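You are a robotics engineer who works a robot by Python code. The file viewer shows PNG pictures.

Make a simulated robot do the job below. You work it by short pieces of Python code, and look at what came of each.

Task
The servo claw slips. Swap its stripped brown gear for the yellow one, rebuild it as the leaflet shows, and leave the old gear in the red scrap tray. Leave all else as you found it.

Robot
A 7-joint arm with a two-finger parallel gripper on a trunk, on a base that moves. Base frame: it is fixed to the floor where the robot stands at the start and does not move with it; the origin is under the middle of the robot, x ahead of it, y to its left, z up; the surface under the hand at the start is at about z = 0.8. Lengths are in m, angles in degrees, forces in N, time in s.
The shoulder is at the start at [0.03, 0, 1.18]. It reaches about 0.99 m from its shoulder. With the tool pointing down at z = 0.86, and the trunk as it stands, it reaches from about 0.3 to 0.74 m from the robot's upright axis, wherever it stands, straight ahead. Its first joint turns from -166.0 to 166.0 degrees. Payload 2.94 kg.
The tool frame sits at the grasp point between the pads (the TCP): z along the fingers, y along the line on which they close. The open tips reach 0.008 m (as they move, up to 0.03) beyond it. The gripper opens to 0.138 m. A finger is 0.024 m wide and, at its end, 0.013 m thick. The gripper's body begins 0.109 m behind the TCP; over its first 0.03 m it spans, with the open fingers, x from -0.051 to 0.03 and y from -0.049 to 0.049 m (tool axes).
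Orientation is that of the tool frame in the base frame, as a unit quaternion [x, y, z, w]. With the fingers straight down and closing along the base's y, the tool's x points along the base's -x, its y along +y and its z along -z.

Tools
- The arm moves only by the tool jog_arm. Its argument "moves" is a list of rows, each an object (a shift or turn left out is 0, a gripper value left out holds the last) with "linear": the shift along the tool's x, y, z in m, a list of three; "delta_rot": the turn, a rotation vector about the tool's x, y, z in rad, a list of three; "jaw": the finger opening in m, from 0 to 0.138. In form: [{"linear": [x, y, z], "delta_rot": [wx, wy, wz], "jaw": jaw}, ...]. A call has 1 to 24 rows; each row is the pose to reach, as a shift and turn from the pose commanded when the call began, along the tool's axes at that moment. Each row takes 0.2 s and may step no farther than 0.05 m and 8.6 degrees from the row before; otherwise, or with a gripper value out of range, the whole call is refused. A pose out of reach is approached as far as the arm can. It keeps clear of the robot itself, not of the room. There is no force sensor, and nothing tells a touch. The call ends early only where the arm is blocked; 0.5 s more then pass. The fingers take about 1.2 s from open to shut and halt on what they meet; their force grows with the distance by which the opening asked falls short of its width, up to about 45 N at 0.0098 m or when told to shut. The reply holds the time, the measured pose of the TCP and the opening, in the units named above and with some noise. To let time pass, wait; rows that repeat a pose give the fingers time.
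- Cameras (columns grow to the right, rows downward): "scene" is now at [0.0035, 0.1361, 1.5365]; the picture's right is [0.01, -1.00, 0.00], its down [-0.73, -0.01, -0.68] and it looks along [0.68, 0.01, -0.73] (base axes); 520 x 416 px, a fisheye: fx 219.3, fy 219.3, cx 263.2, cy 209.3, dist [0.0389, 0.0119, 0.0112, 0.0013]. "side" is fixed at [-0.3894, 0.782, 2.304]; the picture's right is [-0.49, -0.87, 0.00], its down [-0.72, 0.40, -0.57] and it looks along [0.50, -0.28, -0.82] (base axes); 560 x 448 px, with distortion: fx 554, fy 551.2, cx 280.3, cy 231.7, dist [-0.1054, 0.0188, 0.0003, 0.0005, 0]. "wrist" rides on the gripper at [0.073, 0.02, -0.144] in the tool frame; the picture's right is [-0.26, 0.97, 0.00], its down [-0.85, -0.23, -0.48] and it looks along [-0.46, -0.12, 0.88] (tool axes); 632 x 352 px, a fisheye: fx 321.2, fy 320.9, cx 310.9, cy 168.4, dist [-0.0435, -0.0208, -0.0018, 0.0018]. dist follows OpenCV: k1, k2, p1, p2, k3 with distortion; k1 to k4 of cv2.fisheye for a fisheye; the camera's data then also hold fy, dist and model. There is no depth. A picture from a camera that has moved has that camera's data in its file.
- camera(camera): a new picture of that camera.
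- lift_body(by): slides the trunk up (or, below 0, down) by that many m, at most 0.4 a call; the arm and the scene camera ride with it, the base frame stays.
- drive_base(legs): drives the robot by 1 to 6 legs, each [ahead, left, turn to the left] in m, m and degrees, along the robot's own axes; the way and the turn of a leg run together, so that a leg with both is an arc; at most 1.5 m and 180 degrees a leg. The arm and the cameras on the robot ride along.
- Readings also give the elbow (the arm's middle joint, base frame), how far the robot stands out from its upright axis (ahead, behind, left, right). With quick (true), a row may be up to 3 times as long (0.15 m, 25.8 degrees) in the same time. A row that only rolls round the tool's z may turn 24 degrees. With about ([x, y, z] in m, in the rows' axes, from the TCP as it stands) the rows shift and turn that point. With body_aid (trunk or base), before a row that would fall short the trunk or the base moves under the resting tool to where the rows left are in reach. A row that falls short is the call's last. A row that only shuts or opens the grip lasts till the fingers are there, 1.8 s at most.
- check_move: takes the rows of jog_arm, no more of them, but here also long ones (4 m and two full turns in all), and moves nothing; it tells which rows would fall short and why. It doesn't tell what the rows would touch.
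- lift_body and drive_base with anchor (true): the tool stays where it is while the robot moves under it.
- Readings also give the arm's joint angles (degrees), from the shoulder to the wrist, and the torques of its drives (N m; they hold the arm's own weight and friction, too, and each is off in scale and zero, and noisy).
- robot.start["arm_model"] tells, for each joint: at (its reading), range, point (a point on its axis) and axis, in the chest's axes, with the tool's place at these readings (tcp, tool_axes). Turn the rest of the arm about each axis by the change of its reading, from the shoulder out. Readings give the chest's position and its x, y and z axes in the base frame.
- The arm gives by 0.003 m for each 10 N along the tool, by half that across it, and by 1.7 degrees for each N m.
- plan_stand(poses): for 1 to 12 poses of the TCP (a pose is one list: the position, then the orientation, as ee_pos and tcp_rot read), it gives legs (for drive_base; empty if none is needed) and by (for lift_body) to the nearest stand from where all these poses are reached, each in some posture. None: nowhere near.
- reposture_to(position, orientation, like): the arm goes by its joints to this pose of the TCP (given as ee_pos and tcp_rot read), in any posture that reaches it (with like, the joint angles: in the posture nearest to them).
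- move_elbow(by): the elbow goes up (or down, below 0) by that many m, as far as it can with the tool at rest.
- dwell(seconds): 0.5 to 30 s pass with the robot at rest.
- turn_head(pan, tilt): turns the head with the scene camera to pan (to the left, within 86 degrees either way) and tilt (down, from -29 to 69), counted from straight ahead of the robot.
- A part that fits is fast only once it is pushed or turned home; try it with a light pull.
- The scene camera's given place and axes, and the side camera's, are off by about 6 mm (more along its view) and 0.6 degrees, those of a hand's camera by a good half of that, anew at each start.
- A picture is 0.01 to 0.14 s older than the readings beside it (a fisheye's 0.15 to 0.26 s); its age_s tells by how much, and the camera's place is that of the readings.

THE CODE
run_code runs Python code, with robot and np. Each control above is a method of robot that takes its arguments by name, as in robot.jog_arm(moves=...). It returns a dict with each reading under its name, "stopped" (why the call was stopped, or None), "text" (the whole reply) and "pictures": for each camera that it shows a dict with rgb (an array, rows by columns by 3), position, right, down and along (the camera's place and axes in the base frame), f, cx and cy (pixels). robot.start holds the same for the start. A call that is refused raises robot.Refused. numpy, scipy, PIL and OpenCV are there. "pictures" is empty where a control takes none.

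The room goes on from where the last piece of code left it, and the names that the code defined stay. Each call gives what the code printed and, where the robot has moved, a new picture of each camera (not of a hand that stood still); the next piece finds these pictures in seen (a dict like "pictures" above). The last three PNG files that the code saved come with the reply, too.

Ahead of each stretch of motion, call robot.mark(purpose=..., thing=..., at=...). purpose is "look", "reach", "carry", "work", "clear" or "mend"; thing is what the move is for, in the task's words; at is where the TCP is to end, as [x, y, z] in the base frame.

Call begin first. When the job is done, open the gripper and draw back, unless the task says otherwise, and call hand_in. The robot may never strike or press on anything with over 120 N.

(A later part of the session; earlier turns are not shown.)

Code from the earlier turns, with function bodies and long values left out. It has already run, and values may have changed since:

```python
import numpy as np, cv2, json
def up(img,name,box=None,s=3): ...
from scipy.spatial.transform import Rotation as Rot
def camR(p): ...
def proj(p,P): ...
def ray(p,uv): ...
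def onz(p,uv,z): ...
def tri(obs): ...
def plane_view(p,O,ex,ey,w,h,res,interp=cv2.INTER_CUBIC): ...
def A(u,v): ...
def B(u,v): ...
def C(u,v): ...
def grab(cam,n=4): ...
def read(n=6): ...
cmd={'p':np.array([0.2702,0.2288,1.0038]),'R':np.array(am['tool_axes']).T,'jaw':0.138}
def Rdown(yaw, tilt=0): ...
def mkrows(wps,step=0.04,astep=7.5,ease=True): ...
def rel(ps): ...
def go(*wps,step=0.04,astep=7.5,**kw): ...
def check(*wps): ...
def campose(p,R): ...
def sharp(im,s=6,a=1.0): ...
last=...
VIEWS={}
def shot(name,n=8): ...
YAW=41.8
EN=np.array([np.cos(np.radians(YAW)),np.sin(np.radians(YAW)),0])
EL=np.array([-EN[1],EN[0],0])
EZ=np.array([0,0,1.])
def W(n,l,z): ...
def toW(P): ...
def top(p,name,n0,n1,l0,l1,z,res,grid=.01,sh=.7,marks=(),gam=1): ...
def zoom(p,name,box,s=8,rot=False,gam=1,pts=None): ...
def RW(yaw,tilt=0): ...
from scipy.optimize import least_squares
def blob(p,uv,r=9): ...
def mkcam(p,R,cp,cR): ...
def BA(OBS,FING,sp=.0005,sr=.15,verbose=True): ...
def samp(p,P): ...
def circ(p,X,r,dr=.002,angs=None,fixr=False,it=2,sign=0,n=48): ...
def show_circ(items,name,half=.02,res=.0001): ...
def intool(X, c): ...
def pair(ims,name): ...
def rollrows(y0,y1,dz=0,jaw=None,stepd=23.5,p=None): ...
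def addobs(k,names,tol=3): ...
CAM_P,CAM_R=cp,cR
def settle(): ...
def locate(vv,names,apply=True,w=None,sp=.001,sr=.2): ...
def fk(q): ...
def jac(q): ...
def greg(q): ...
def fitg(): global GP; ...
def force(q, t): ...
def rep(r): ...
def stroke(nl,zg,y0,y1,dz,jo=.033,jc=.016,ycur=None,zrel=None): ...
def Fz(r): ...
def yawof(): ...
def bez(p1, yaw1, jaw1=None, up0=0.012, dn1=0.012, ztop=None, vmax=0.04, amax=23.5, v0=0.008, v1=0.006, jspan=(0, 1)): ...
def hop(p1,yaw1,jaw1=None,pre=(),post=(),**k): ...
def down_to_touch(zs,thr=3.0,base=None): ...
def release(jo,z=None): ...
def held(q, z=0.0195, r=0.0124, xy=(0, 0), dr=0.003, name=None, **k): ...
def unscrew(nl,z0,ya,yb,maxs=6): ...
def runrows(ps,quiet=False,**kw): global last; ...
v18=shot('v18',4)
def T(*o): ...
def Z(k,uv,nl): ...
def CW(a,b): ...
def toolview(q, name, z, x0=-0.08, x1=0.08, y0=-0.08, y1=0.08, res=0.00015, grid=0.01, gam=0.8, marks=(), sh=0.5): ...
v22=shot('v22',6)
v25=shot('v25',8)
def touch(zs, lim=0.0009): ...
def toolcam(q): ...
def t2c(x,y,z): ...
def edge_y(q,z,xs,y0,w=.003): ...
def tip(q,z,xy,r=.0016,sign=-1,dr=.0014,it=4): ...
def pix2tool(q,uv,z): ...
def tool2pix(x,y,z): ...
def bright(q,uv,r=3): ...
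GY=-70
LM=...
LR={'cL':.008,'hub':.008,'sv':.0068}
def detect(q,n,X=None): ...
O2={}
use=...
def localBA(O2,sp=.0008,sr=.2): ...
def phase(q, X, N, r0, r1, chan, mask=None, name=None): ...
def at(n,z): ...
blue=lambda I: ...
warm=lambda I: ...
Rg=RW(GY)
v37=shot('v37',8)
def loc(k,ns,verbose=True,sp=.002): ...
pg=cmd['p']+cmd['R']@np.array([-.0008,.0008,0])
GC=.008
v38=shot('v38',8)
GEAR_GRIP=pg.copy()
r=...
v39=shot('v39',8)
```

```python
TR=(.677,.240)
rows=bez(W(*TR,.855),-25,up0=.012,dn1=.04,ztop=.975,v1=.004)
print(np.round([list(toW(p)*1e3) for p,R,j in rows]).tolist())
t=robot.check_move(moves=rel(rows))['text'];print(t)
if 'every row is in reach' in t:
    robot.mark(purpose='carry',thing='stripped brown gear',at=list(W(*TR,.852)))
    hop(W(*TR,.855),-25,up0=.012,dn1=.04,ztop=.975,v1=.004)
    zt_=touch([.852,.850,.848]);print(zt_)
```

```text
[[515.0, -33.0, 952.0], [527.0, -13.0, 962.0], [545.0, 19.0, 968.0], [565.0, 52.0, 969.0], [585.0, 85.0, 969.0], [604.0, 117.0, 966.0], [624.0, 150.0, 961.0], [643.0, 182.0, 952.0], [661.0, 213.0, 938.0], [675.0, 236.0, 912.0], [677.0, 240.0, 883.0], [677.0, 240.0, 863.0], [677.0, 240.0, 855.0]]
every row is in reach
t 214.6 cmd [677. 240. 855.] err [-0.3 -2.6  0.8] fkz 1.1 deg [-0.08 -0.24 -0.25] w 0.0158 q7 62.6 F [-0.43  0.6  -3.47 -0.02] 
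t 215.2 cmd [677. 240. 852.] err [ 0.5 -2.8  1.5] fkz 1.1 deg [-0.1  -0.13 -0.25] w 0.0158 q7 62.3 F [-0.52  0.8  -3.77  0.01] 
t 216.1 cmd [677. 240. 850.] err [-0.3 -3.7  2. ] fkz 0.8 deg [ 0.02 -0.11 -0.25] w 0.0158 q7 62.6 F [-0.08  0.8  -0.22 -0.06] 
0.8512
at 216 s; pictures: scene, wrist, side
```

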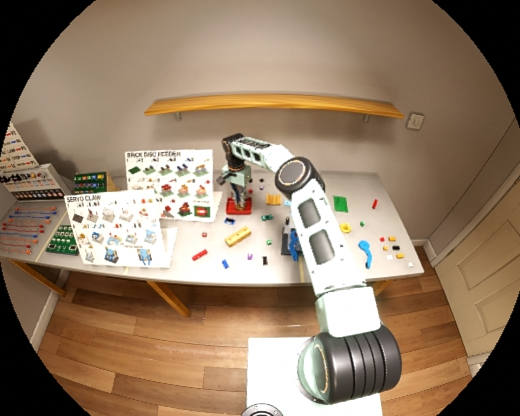

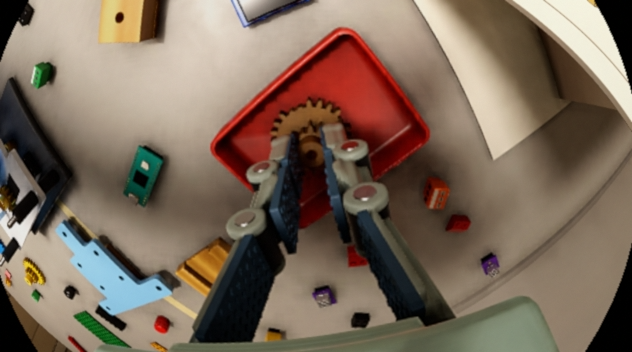

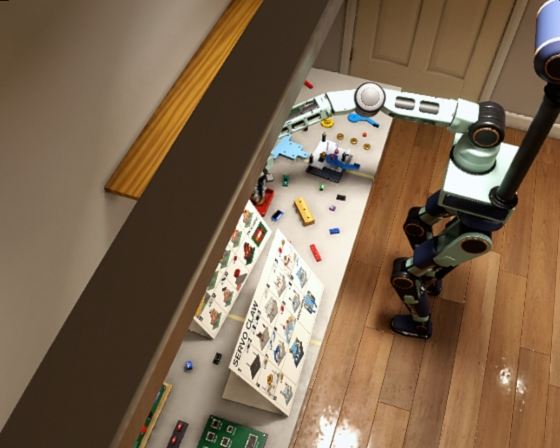

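```python
robot.mark(purpose='clear',thing='stripped brown gear',at=list(W(*TR,.9)))
release(.03,.8505)
v40=shot('v40',4)
o=[]
for k in('v35','v36','v37','v26','v16','v13'):
    q=VIEWS[k];X=circ(q,W(.5575,-.207,.829),.008,.0025,it=4,fixr=True)[0];o.append((q,proj(q,X)[0]))
YG,e=tri(o);print(toW(YG)*1e3,e)
def atz(X,z): X=X.copy();X[2]=z;return X
lum=lambda I:I[:,0]+I[:,1]
yel=lambda I:I[:,0]+I[:,1]-2*I[:,2]
for k in('v35','v36','v37','v26','v14'):
    q=VIEWS[k];Xk=circ(q,YG,.008,.0025,it=4,fixr=True)[0]
    print(k,[phase(q,atz(Xk,z),24,.023,.025,yel) for z in(.807,.809)],[phase(q,atz(Xk,z),12,.011,.013,lum) for z in(.817,.819,.821)])
pair([top(VIEWS[k],None,.522,.592,-.242,-.172,z,.00016,.01,gam=1.1) for k in('v35','v14') for z in(.808,.819)],'a.png')
```

```text
t 217.2 cmd [677.  240.  850.5] err [-0.4 -3.5 -0.1] fkz -0.1 deg [ 0.02 -0.11 -0.25] w 0.0297 q7 62.6 F [ 0.15  0.69 -3.43 -0.04] 
[ 558.9157 -207.1226  826.2518] [3.3, 2.1, 2.0, 1.3, 1.7, 0.9]
v35 [(np.float64(11.55), np.float64(0.46)), (np.float64(4.3), np.float64(0.11))] [(np.float64(27.1), np.float64(0.49)), (np.float64(29.78), np.float64(0.09)), (np.float64(11.96), np.float64(0.17))]
v36 [(np.float64(11.73), np.float64(0.21)), (np.float64(4.8), np.float64(0.03))] [(np.float64(26.61), np.float64(0.32)), (np.float64(29.43), np.float64(0.06)), (np.float64(12.11), np.float64(0.09))]
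v37 [(np.float64(1.84), np.float64(0.03)), (np.float64(13.06), np.float64(0.17))] [(np.float64(10.82), np.float64(0.04)), (np.float64(5.64), np.float64(0.15)), (np.float64(27.87), np.float64(0.15))]
v26 [(np.float64(11.84), np.float64(0.21)), (np.float64(3.87), np.float64(0.03))] [(np.float64(27.88), np.float64(0.29)), (np.float64(29.8), np.float64(0.11)), (np.float64(16.16), np.float64(0.05))]
v14 [(np.float64(11.51), np.float64(0.53)), (np.float64(2.0), np.float64(0.04))] [(np.float64(25.42), np.float64(0.36)), (np.float64(23.72), np.float64(0.18)), (np.float64(11.2), np.float64(0.21))]
at 217 s; pictures: scene, wrist, side, a.png
```

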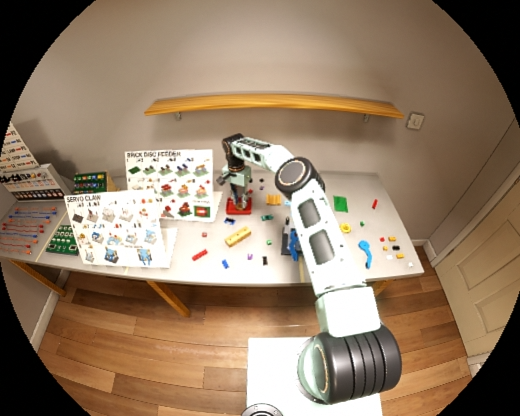

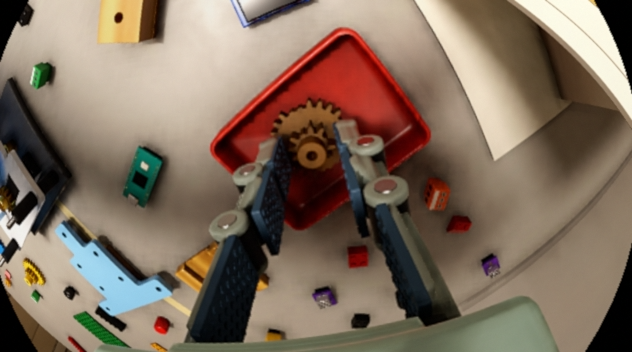

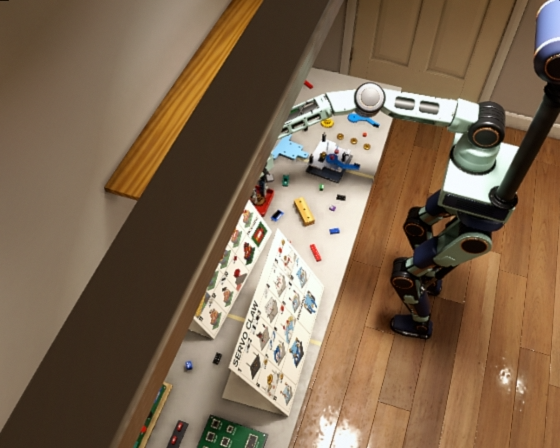

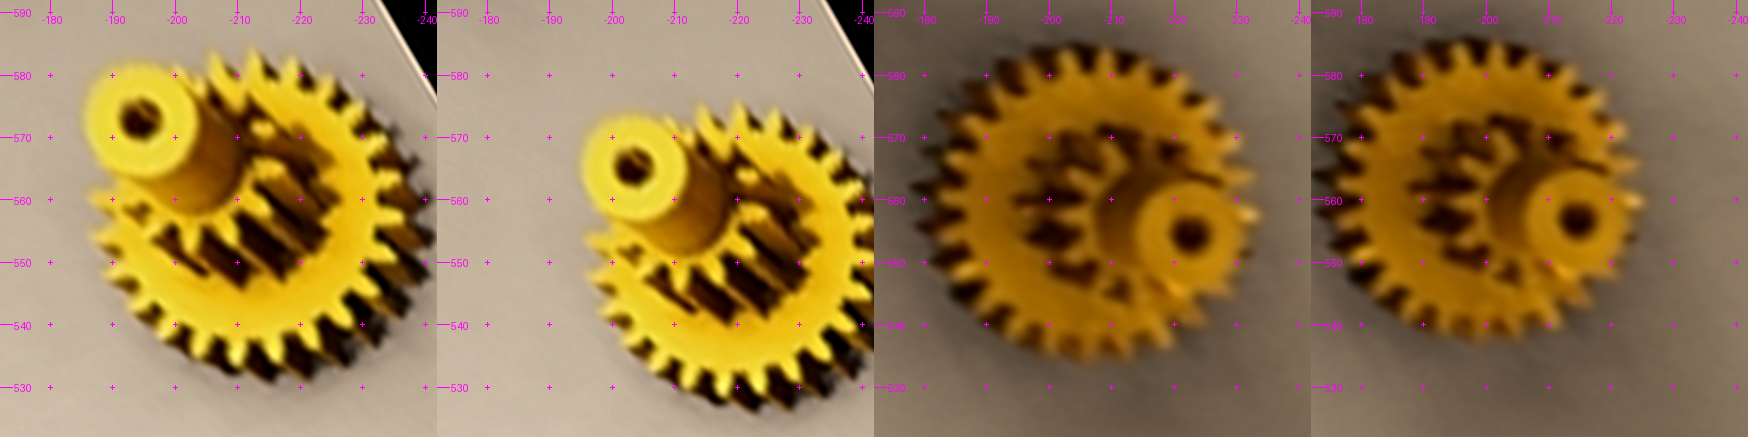

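```python
YP=(.5578,-.2070);PY=-82.8
robot.mark(purpose='reach',thing='yellow gear',at=list(W(*YP,.849)))
rows=bez(W(*YP,.849),PY,.03,up0=.02,dn1=.03,ztop=.94,v1=.004)
print(np.round([list(toW(p)*1e3) for p,R,j in rows]).tolist())
hop(W(*YP,.849),PY,.03,up0=.02,dn1=.03,ztop=.94,v1=.004)
rep(settle());v41=shot('v41',8)
d=held(v41,.0198,.008,dr=.002,fixr=True)
pair([toolview(v41,None,z,-.035,.035,-.035,.035,res=.00011,gam=.9,marks=[(d[0],d[1],r)]) for z,r in((.0198,.008),(.0305,.014),(.0415,.026))],'a.png')
pair([toolview(v37,None,z,-.035,.035,-.035,.035,res=.00011,gam=.7,marks=[(-.001,.0008,r)]) for z,r in((.0198,.008),(.0305,.014),(.0415,.026))],'b.png')
```

```text
[[677.0, 240.0, 866.0], [674.0, 229.0, 891.0], [665.0, 194.0, 908.0], [655.0, 157.0, 918.0], [645.0, 119.0, 925.0], [634.0, 80.0, 928.0], [624.0, 42.0, 930.0], [614.0, 3.0, 931.0], [604.0, -35.0, 930.0], [593.0, -74.0, 928.0], [583.0, -112.0, 923.0], [573.0, -150.0, 916.0], [563.0, -187.0, 903.0], [558.0, -207.0, 879.0], [558.0, -207.0, 858.0], [558.0, -207.0, 849.0]]
t 220.9 cmd [ 557.8 -207.   849. ] err [-0.7 -2.8  1.3] fkz -0.8 deg [ 0.11 -0.04  0.14] w 0.0297 q7 94.7 F [ 0.07  1.23 -1.94  0.01] 
t 221.4 cmd [ 557.8 -207.   849. ] err [-0.9 -2.9  1.4] fkz -0.3 deg [ 0.21 -0.08  0.14] w 0.0297 q7 94.8 F [ 0.42  0.81 -1.24 -0.05] 
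tool x,y mm 1.4 -1.04 r 8.0 fit 0.4
at 221 s; pictures: scene, wrist, side, a.png, b.png
```

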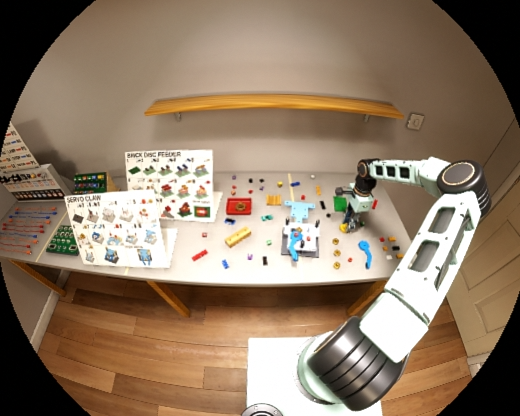

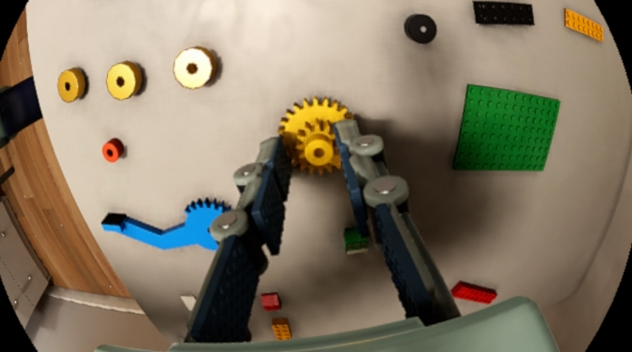

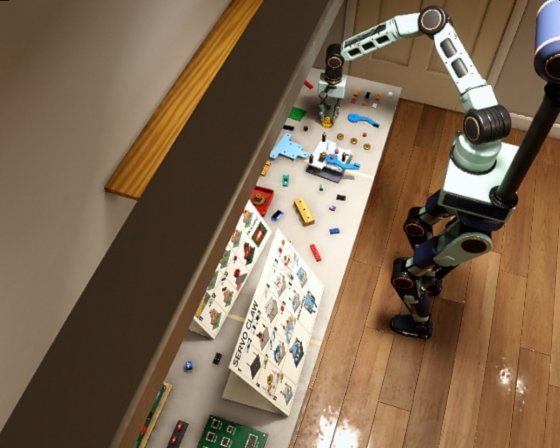

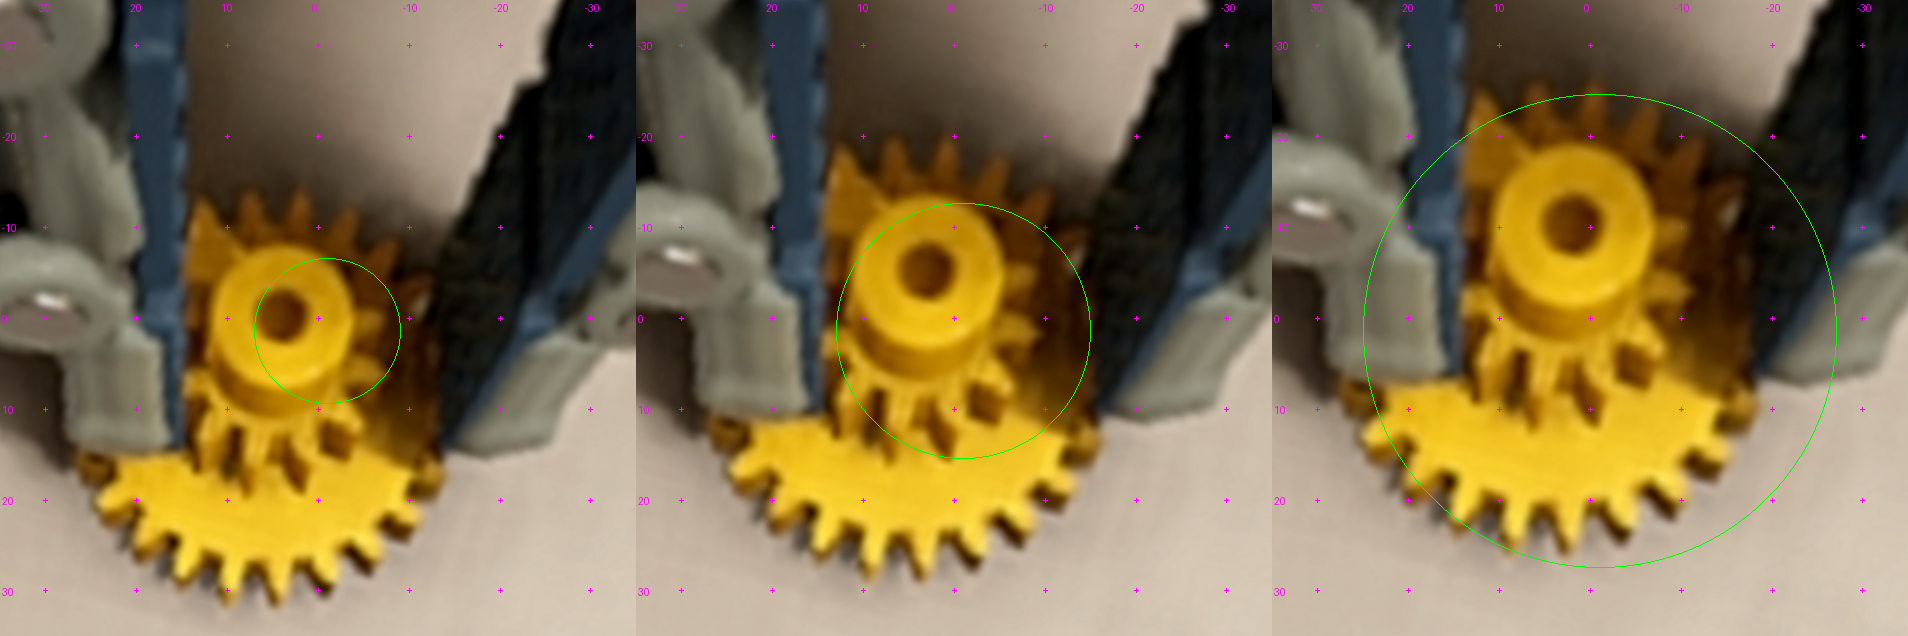

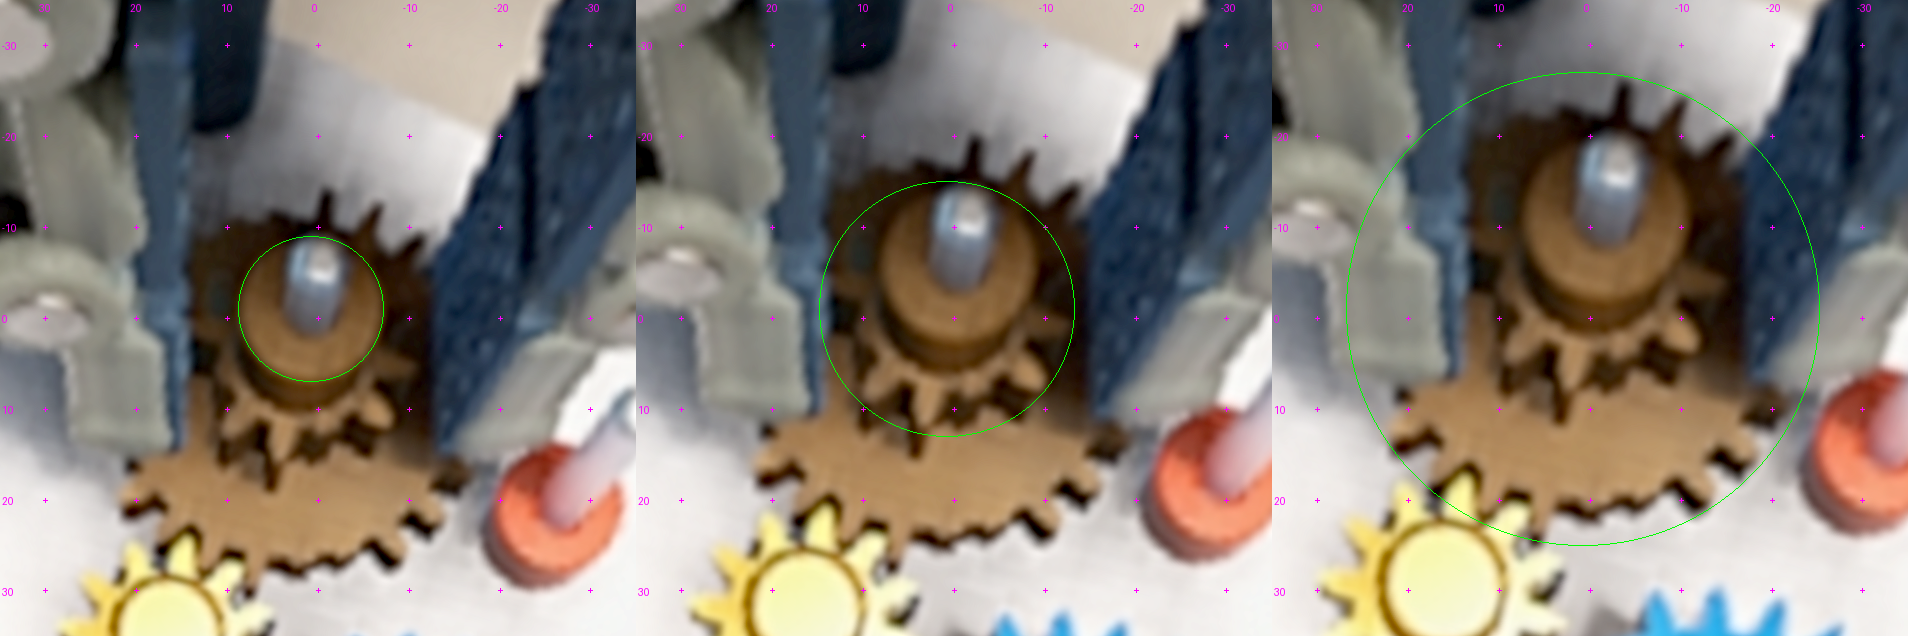

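```python
d=held(v41,.0198,.008,xy=(-.0003,.004),dr=.0015,fixr=True)
pg=cmd['p']+cmd['R']@d;Rp=RW(PY)
runrows([(pg,Rp,.028),(pg,Rp,.024),(pg,Rp,GC)])
v42=shot('v42',8)
robot.mark(purpose='carry',thing='yellow gear',at=list(GEAR_GRIP))
ph=GEAR_GRIP+EZ*.043
rows=bez(ph,GY,up0=.075,dn1=.006,ztop=.965,v1=.004)
print(np.round([list(toW(p)*1e3) for p,R,j in rows]).tolist())
hop(ph,GY,up0=.075,dn1=.006,ztop=.965,v1=.004)
rep(settle());v43=shot('v43',8)
pair([zoom(q,None,(230,30,400,200),5,gam=.8) for q in(v39,v43)],'a.png')
for q in(v38,v39,v42,v43): held(q,.0198,.008,dr=.0015,fixr=True,angs=np.r_[np.arange(-60,60,6),np.arange(120,240,6)]-YAW)
for q in(v39,v43): held(q,.0198,.003,dr=.0012,sign=1)
loc('v39',['pFL','cL','sv','pFR','pF']);loc('v43',['pFL','cL','sv','pFR','pF'])
```

```text
tool x,y mm -0.07 4.07 r 8.0 fit 0.17
t 222.4 cmd [ 561.8 -206.6  849. ] err [-0.4 -2.2  2. ] fkz -0.1 deg [ 0.11 -0.04  0.14] w 0.016 q7 94.5 F [ 0.34  0.87 -0.74  0.01] 
[[562.0, -207.0, 863.0], [562.0, -207.0, 889.0], [562.0, -207.0, 925.0], [555.0, -182.0, 949.0], [546.0, -148.0, 958.0], [536.0, -112.0, 961.0], [526.0, -77.0, 960.0], [519.0, -50.0, 955.0], [515.0, -34.0, 946.0], [514.0, -34.0, 938.0]]
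t 224.9 cmd [514.3 -33.8 938. ] err [ 0.  -0.9 -0.5] fkz 0.4 deg [ 0.03  0.11 -0.04] w 0.016 q7 103.8 F [-0.28  0.8   0.02 -0.04] 
t 225.4 cmd [514.3 -33.8 938. ] err [ 0.1 -1.3 -0.4] fkz 0.4 deg [ 0.03  0.11 -0.18] w 0.016 q7 103.8 F [ 0.31  0.66 -0.69 -0.02] 
tool x,y mm -0.19 0.14 r 8.0 fit 0.21
tool x,y mm -0.75 0.05 r 8.0 fit 0.31
tool x,y mm -0.02 0.06 r 8.0 fit 0.14
tool x,y mm -0.13 0.06 r 8.0 fit 0.15
tool x,y mm -0.73 -0.22 r 2.91 fit 0.15
tool x,y mm -0.6 0.52 r 2.74 fit 0.09
code51:20: RuntimeWarning: invalid value encountered in scalar divide
  iu,iw=int(round(u)),int(round(w));im=q['rgb'][iw-r:iw+r+1,iu-r:iu+r+1].astype(float).min(2);m=np.clip(im-(im.max()*.5+np.median(im)*.5),0,None);Y,X=np.mgrid[-r:r+1,-r:r+1];u=iu+(m*X).sum()/m.sum();w=iw+(m*Y).sum()/m.sum()
Traceback (most recent call last):
  File "code63", line 15, in <module>
    loc('v39',['pFL','cL','sv','pFR','pF']);loc('v43',['pFL','cL','sv','pFR','pF'])
    ~~~^^^^^^^^^^^^^^^^^^^^^^^^^^^^^^^^^^^^
  File "code58", line 6, in loc
    q=VIEWS[k];o={n:detect(q,n) for n in ns}
                    ~~~~~~^^^^^
  File "code56", line 8, in detect
    uv=bright(q,proj(q,X)[0],4);uv=bright(q,uv,3);return uv
                                   ~~~~~~^^^^^^^^
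  File "code51", line 20, in bright
    iu,iw=int(round(u)),int(round(w));im=q['rgb'][iw-r:iw+r+1,iu-r:iu+r+1].astype(float).min(2);m=np.clip(im-(im.max()*.5+np.median(im)*.5),0,None);Y,X=np.mgrid[-r:r+1,-r:r+1];u=iu+(m*X).sum()/m.sum();w=iw+(m*Y).sum()/m.sum()
              ~~~~~^^^
ValueError: cannot convert float NaN to integer
at 225 s; pictures: scene, wrist, side, a.png
```

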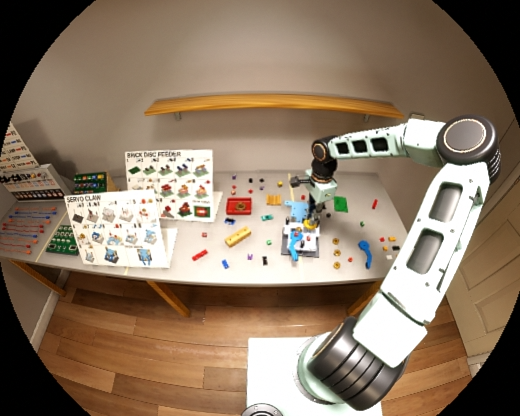

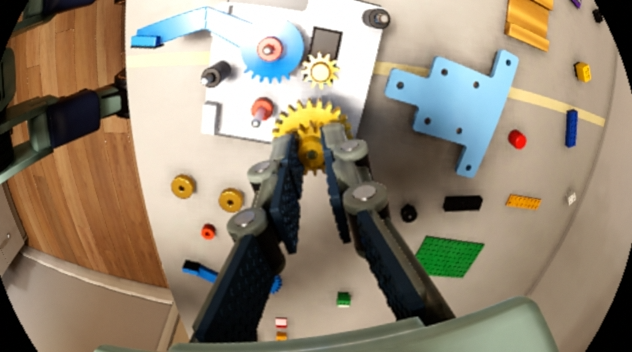

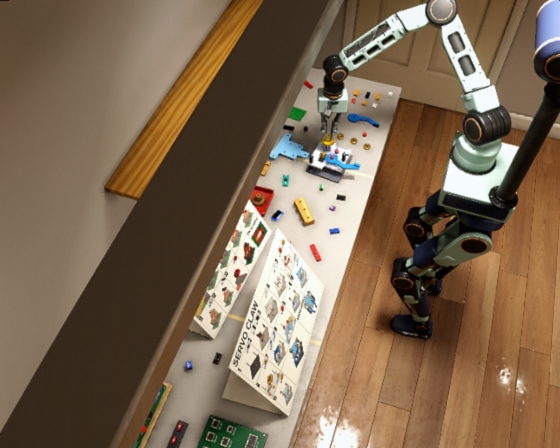

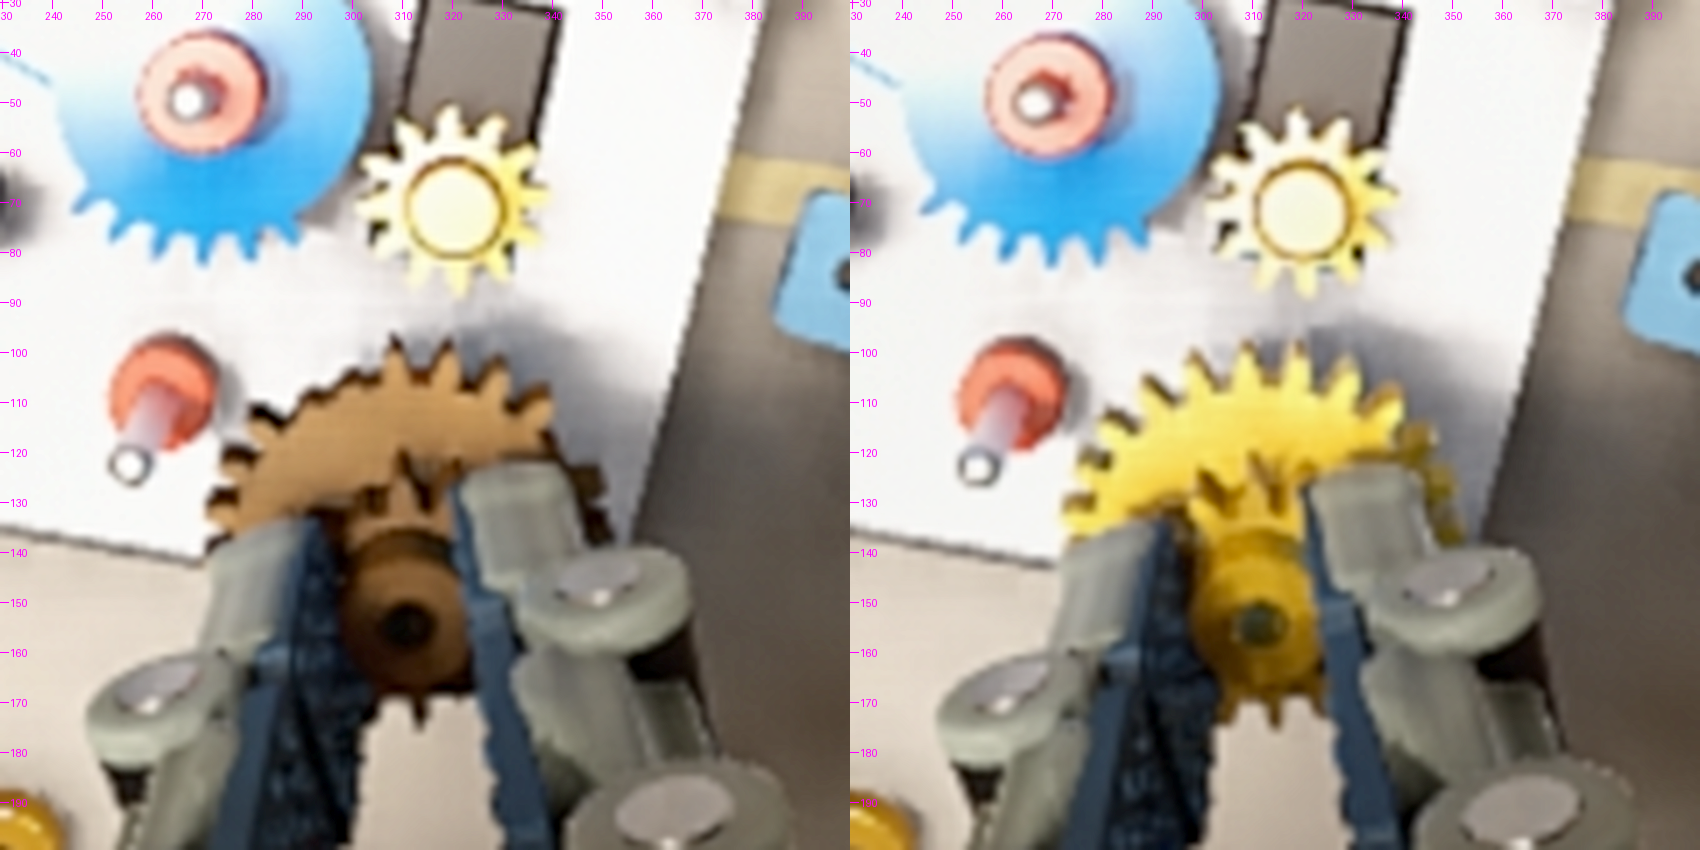

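```python
def detect(q,n,X=None):
    X=LM[n] if X is None else X
    if n[0]=='p':
        best=None
        for dn in(-.001,0,.001):
            for dl in(-.001,0,.001):
                Xc,r,e=circ(q,X+dn*EN+dl*EL,.0018,.0011,it=3,fixr=True,sign=-1,n=24)
                a=np.linspace(0,6.28,16,endpoint=False);D=np.cos(a)[:,None]*EN+np.sin(a)[:,None]*EL
                sc_=samp(q,Xc+D*.0008).min(1).mean()-samp(q,Xc+D*.0025).min(1).mean()
                if best is None or sc_>best[0]:best=(sc_,Xc)
        return proj(q,best[1])[0]
    Xc,r,e=circ(q,X,LR[n],.002,it=4,fixr=True);return proj(q,Xc)[0]
for k in('v38','v39','v43'):
    loc(k,['pFL','cL','sv','pFR','pF']);q=VIEWS[k]
    print('   pin in tool',(intool(LM['pBR'],q)*1e3).round(2),(intool(LM['hub'],q)*1e3).round(2))
```

```text
v38 hand off (n,l,z) [-1.17  0.52  1.62] deg [0.03 0.01 0.1 ] res {'pFL': 0.2, 'cL': 0.3, 'sv': 0.5, 'pFR': 1.6, 'pF': 0.8}
   pin in tool [-0.37 -0.56 12.47] [-0.4  -0.36 21.4 ]
v39 hand off (n,l,z) [-1.32  0.08  1.19] deg [ 0.02  0.01 -0.  ] res {'pFL': 0.3, 'cL': 0.5, 'sv': 0.8, 'pFR': 0.7, 'pF': 0.5}
   pin in tool [-0.02 -0.28 55.04] [-0.05 -0.08 63.97]
v43 hand off (n,l,z) [-1.06  0.47  1.  ] deg [0.02 0.01 0.04] res {'pFL': 0.4, 'cL': 0.5, 'sv': 0.7, 'pFR': 0.5, 'pF': 0.5}
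   pin in tool [-0.3  -0.66 54.85] [-0.33 -0.45 63.78]
at 225 s; pictures: none, as the robot has not moved
```

```python
robot.mark(purpose='work',thing='yellow gear (onto its pin)',at=list(GEAR_GRIP))
def lower(base,zs,R=None,lim=3.5):
    R=cmd['R'] if R is None else R;F0=Fz(last)
    for seg in zs:
        r=runrows([(base+EZ*z,R,cmd['jaw']) for z in seg])
        if Fz(r)-F0>lim: print('contact');return False
    return True
ok=lower(GEAR_GRIP,[(.040,.037,.034,.032),(.026,.018,.012,.010,.010)])
v44=shot('v44',6)
pair([zoom(q,None,(230,40,400,210),5,gam=.8) for q in(v38,v44)],'a.png')
```

```text
t 226.4 cmd [514.3 -33.8 927. ] err [ 1.3 -4.3  7. ] fkz 5.7 deg [ 0.08 -0.14 -0.15] w 0.016 q7 104.6 F [ 0.42 -2.94 15.16 -0.08] 
contact
at 226 s; pictures: scene, wrist, side, a.png
```

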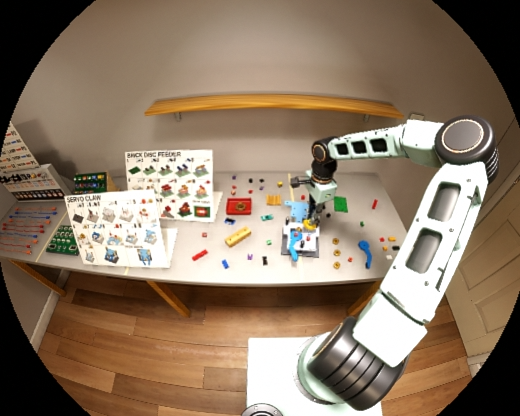

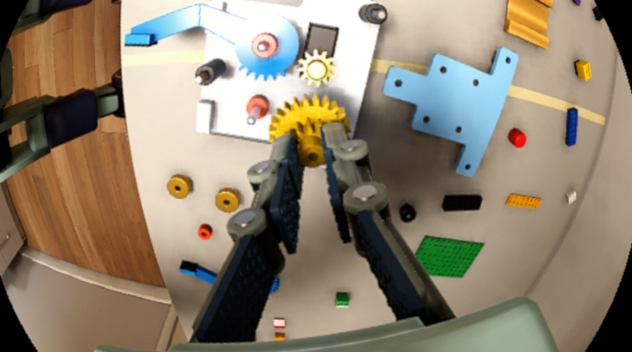

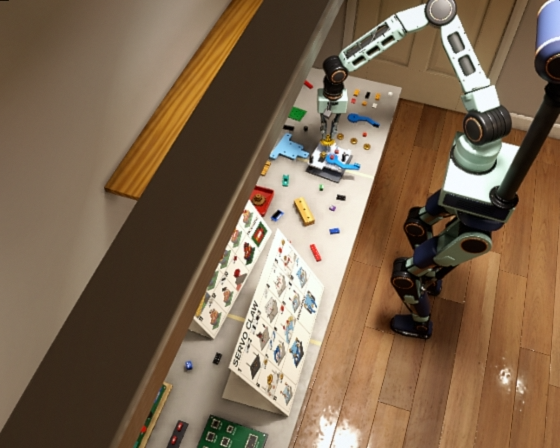

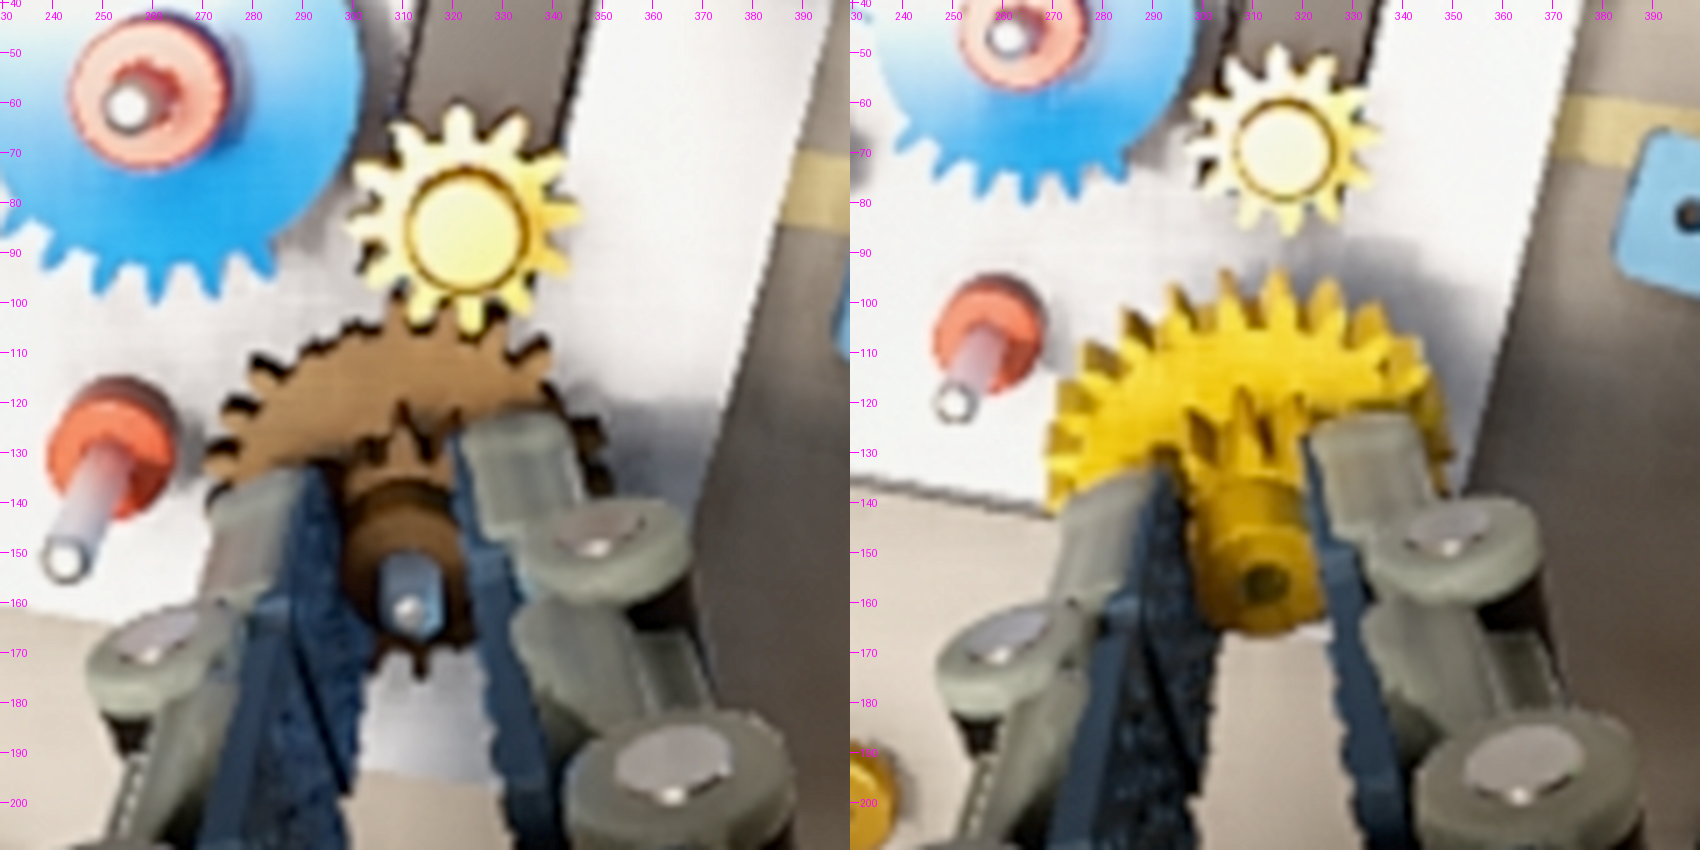

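```python
loc('v44',['pFL','cL','sv','pFR','pF'],sp=.005)
robot.mark(purpose='mend',thing='yellow gear',at=list(GEAR_GRIP+EZ*.05+RW(GY)@np.array([-.028,0,0])))
p1=GEAR_GRIP+EZ*.052+RW(GY)@np.array([-.028,0,0])
runrows([(GEAR_GRIP+EZ*.040,cmd['R'],GC),(GEAR_GRIP+EZ*.050,cmd['R'],GC),((GEAR_GRIP+EZ*.054+p1)/2,cmd['R'],GC),(p1,cmd['R'],GC)])
rep(settle());v45=shot('v45',8)
loc('v45',['pFL','cL','sv','pFR','pF'])
uv=detect(v45,'pBR');print('pin now',toW(onz(v45,uv,.8845))[0]*1e3,'was',toW(LM['pBR'])*1e3)
zoom(v45,'a.png',(240,10,390,190),7,gam=.8,pts=proj(v45,[LM['pBR'],at('pBR',.846)]))
top(v45,'b.png',.46,.55,-.07,.03,.8845,.0001,.01,marks=[(*toW(LM[n])[:2],.003) for n in('pBR','pFR','pFL')])
```

```text
v44 hand off (n,l,z) [ 1.36 -2.26  8.48] deg [ 0.01  0.   -0.2 ] res {'pFL': 0.2, 'cL': 0.6, 'sv': 1.9, 'pFR': 0.5, 'pF': 0.4}
t 227.7 cmd [523.9 -60.1 947. ] err [ 1.5 -1.   1.3] fkz 0.8 deg [-0.08  0.14 -0.18] w 0.016 q7 100.0 F [-0.33  0.77  0.02  0.  ] 
t 228.2 cmd [523.9 -60.1 947. ] err [ 1.1 -1.4  1.2] fkz 0.6 deg [-0.11  0.03 -0.18] w 0.016 q7 100.0 F [-0.01  0.65 -0.62 -0.03] 
v45 hand off (n,l,z) [-0.65 -0.95  0.8 ] deg [ 0.01  0.01 -0.18] res {'pFL': 0.8, 'cL': 0.8, 'sv': 2.2, 'pFR': 0.2, 'pF': 0.9}
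pin now [510.9453 -31.5826 884.5   ] was [512.7577 -33.7927 884.146 ]
at 228 s; pictures: scene, wrist, side, a.png, b.png
```

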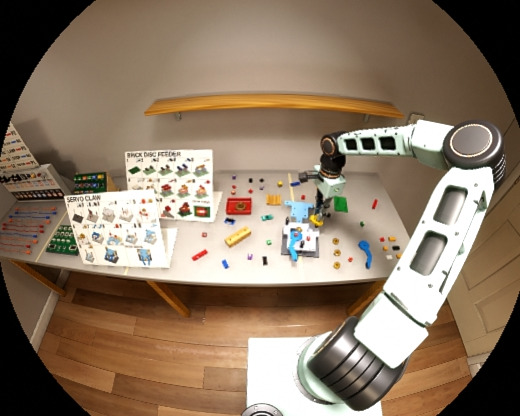

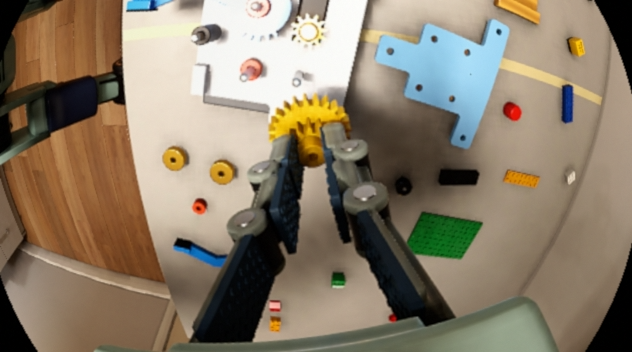

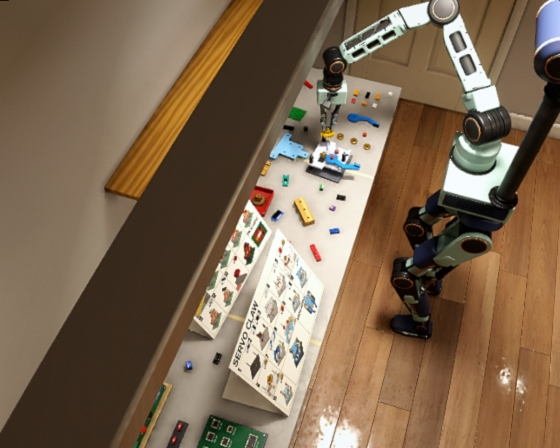

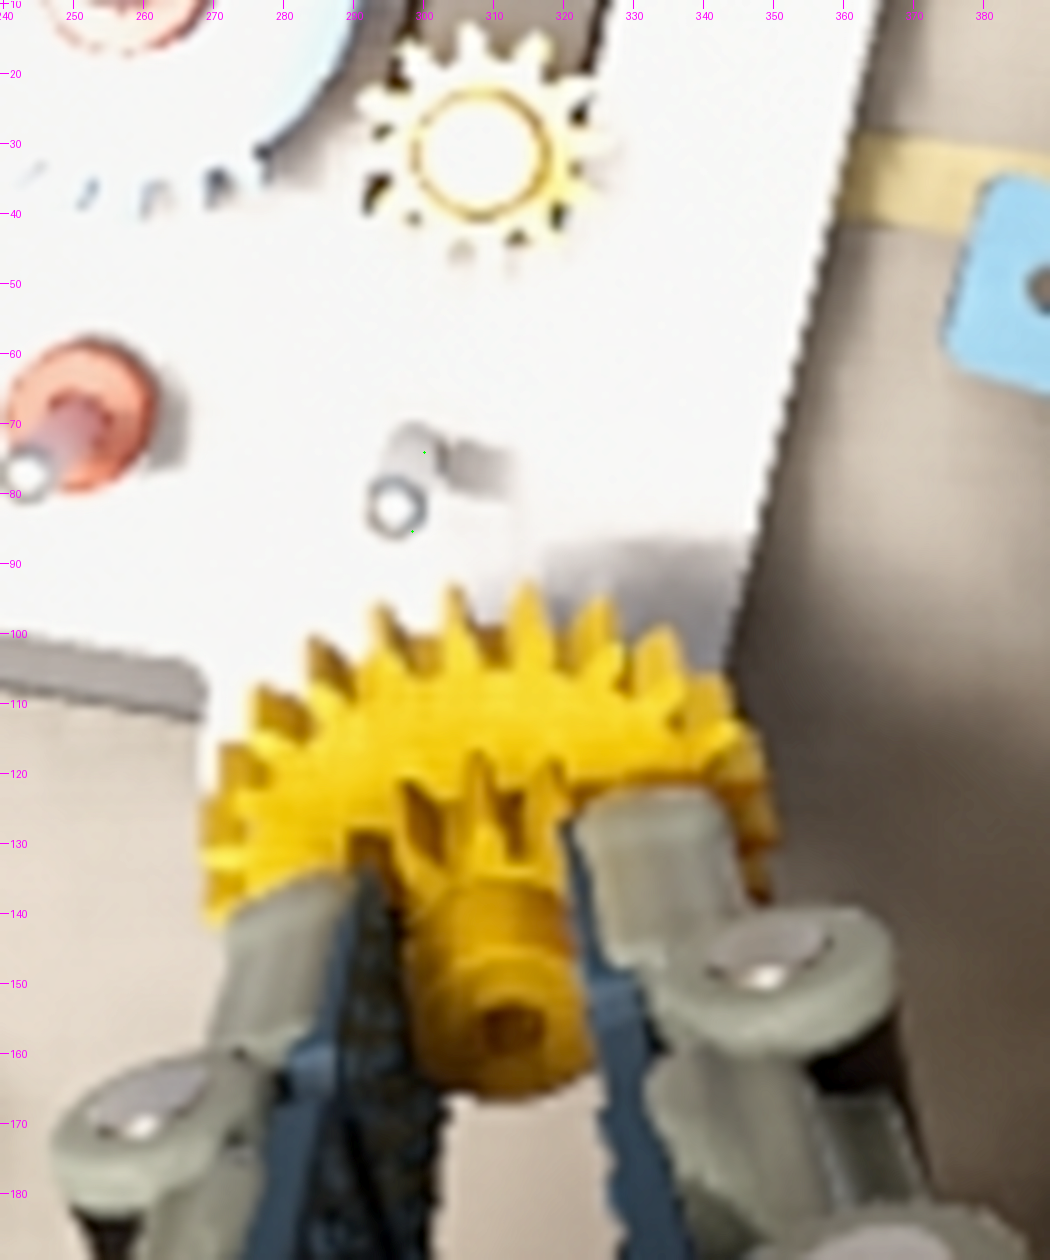

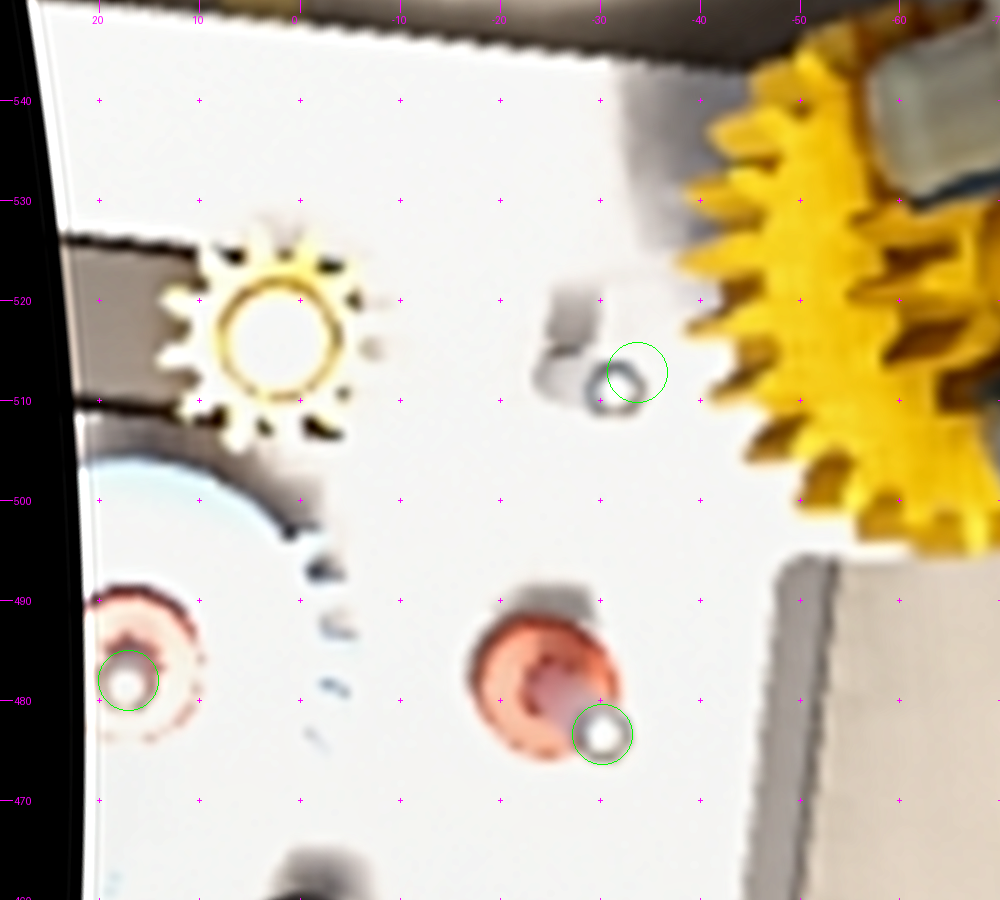

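```python
PBR=onz(v45,uv,.8845)[0]
pf=W(.5618,-.2066,.8492)
robot.mark(purpose='mend',thing='yellow gear (set flat, grip anew)',at=list(pf))
rows=bez(pf+EZ*.005,GY,up0=.002,dn1=.05,ztop=.955,v1=.004)
print(np.round([list(toW(p)*1e3) for p,R,j in rows]).tolist())
hop(pf+EZ*.005,GY,up0=.002,dn1=.05,ztop=.955,v1=.004,post=[(pf+EZ*z,RW(GY),GC) for z in(.003,.0015,0)])
pd=pf-EZ*.0012
runrows([(pf,RW(GY),.026),(pd,RW(GY),.026),(pd,RW(GY),.026)])
v46=shot('v46',8)
d=held(v46,.0188,.008,dr=.002,fixr=True)
pair([toolview(v46,None,z,-.035,.035,-.035,.035,res=.00011,gam=.9,marks=[(d[0],d[1],r)]) for z,r in((.0188,.008),(.0295,.014),(.0405,.026))],'a.png')
```

```text
[[527.0, -72.0, 952.0], [534.0, -100.0, 953.0], [544.0, -138.0, 950.0], [554.0, -176.0, 941.0], [561.0, -205.0, 916.0], [562.0, -207.0, 883.0], [562.0, -207.0, 863.0], [562.0, -207.0, 854.0]]
t 230.6 cmd [ 561.8 -206.6  849.2] err [ 0.5 -0.3  2.3] fkz 0.6 deg [-0.14 -0.08 -0.29] w 0.016 q7 83.1 F [-1.16  1.33  3.87  0.01] 
t 231.6 cmd [ 561.8 -206.6  848. ] err [-0.7 -2.1  0.4] fkz -0.8 deg [-0.14 -0.08 -0.29] w 0.0255 q7 83.0 F [-0.01  1.01 -0.75 -0.  ] 
tool x,y mm -0.41 0.33 r 8.0 fit 0.16
at 232 s; pictures: scene, wrist, side, a.png
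```

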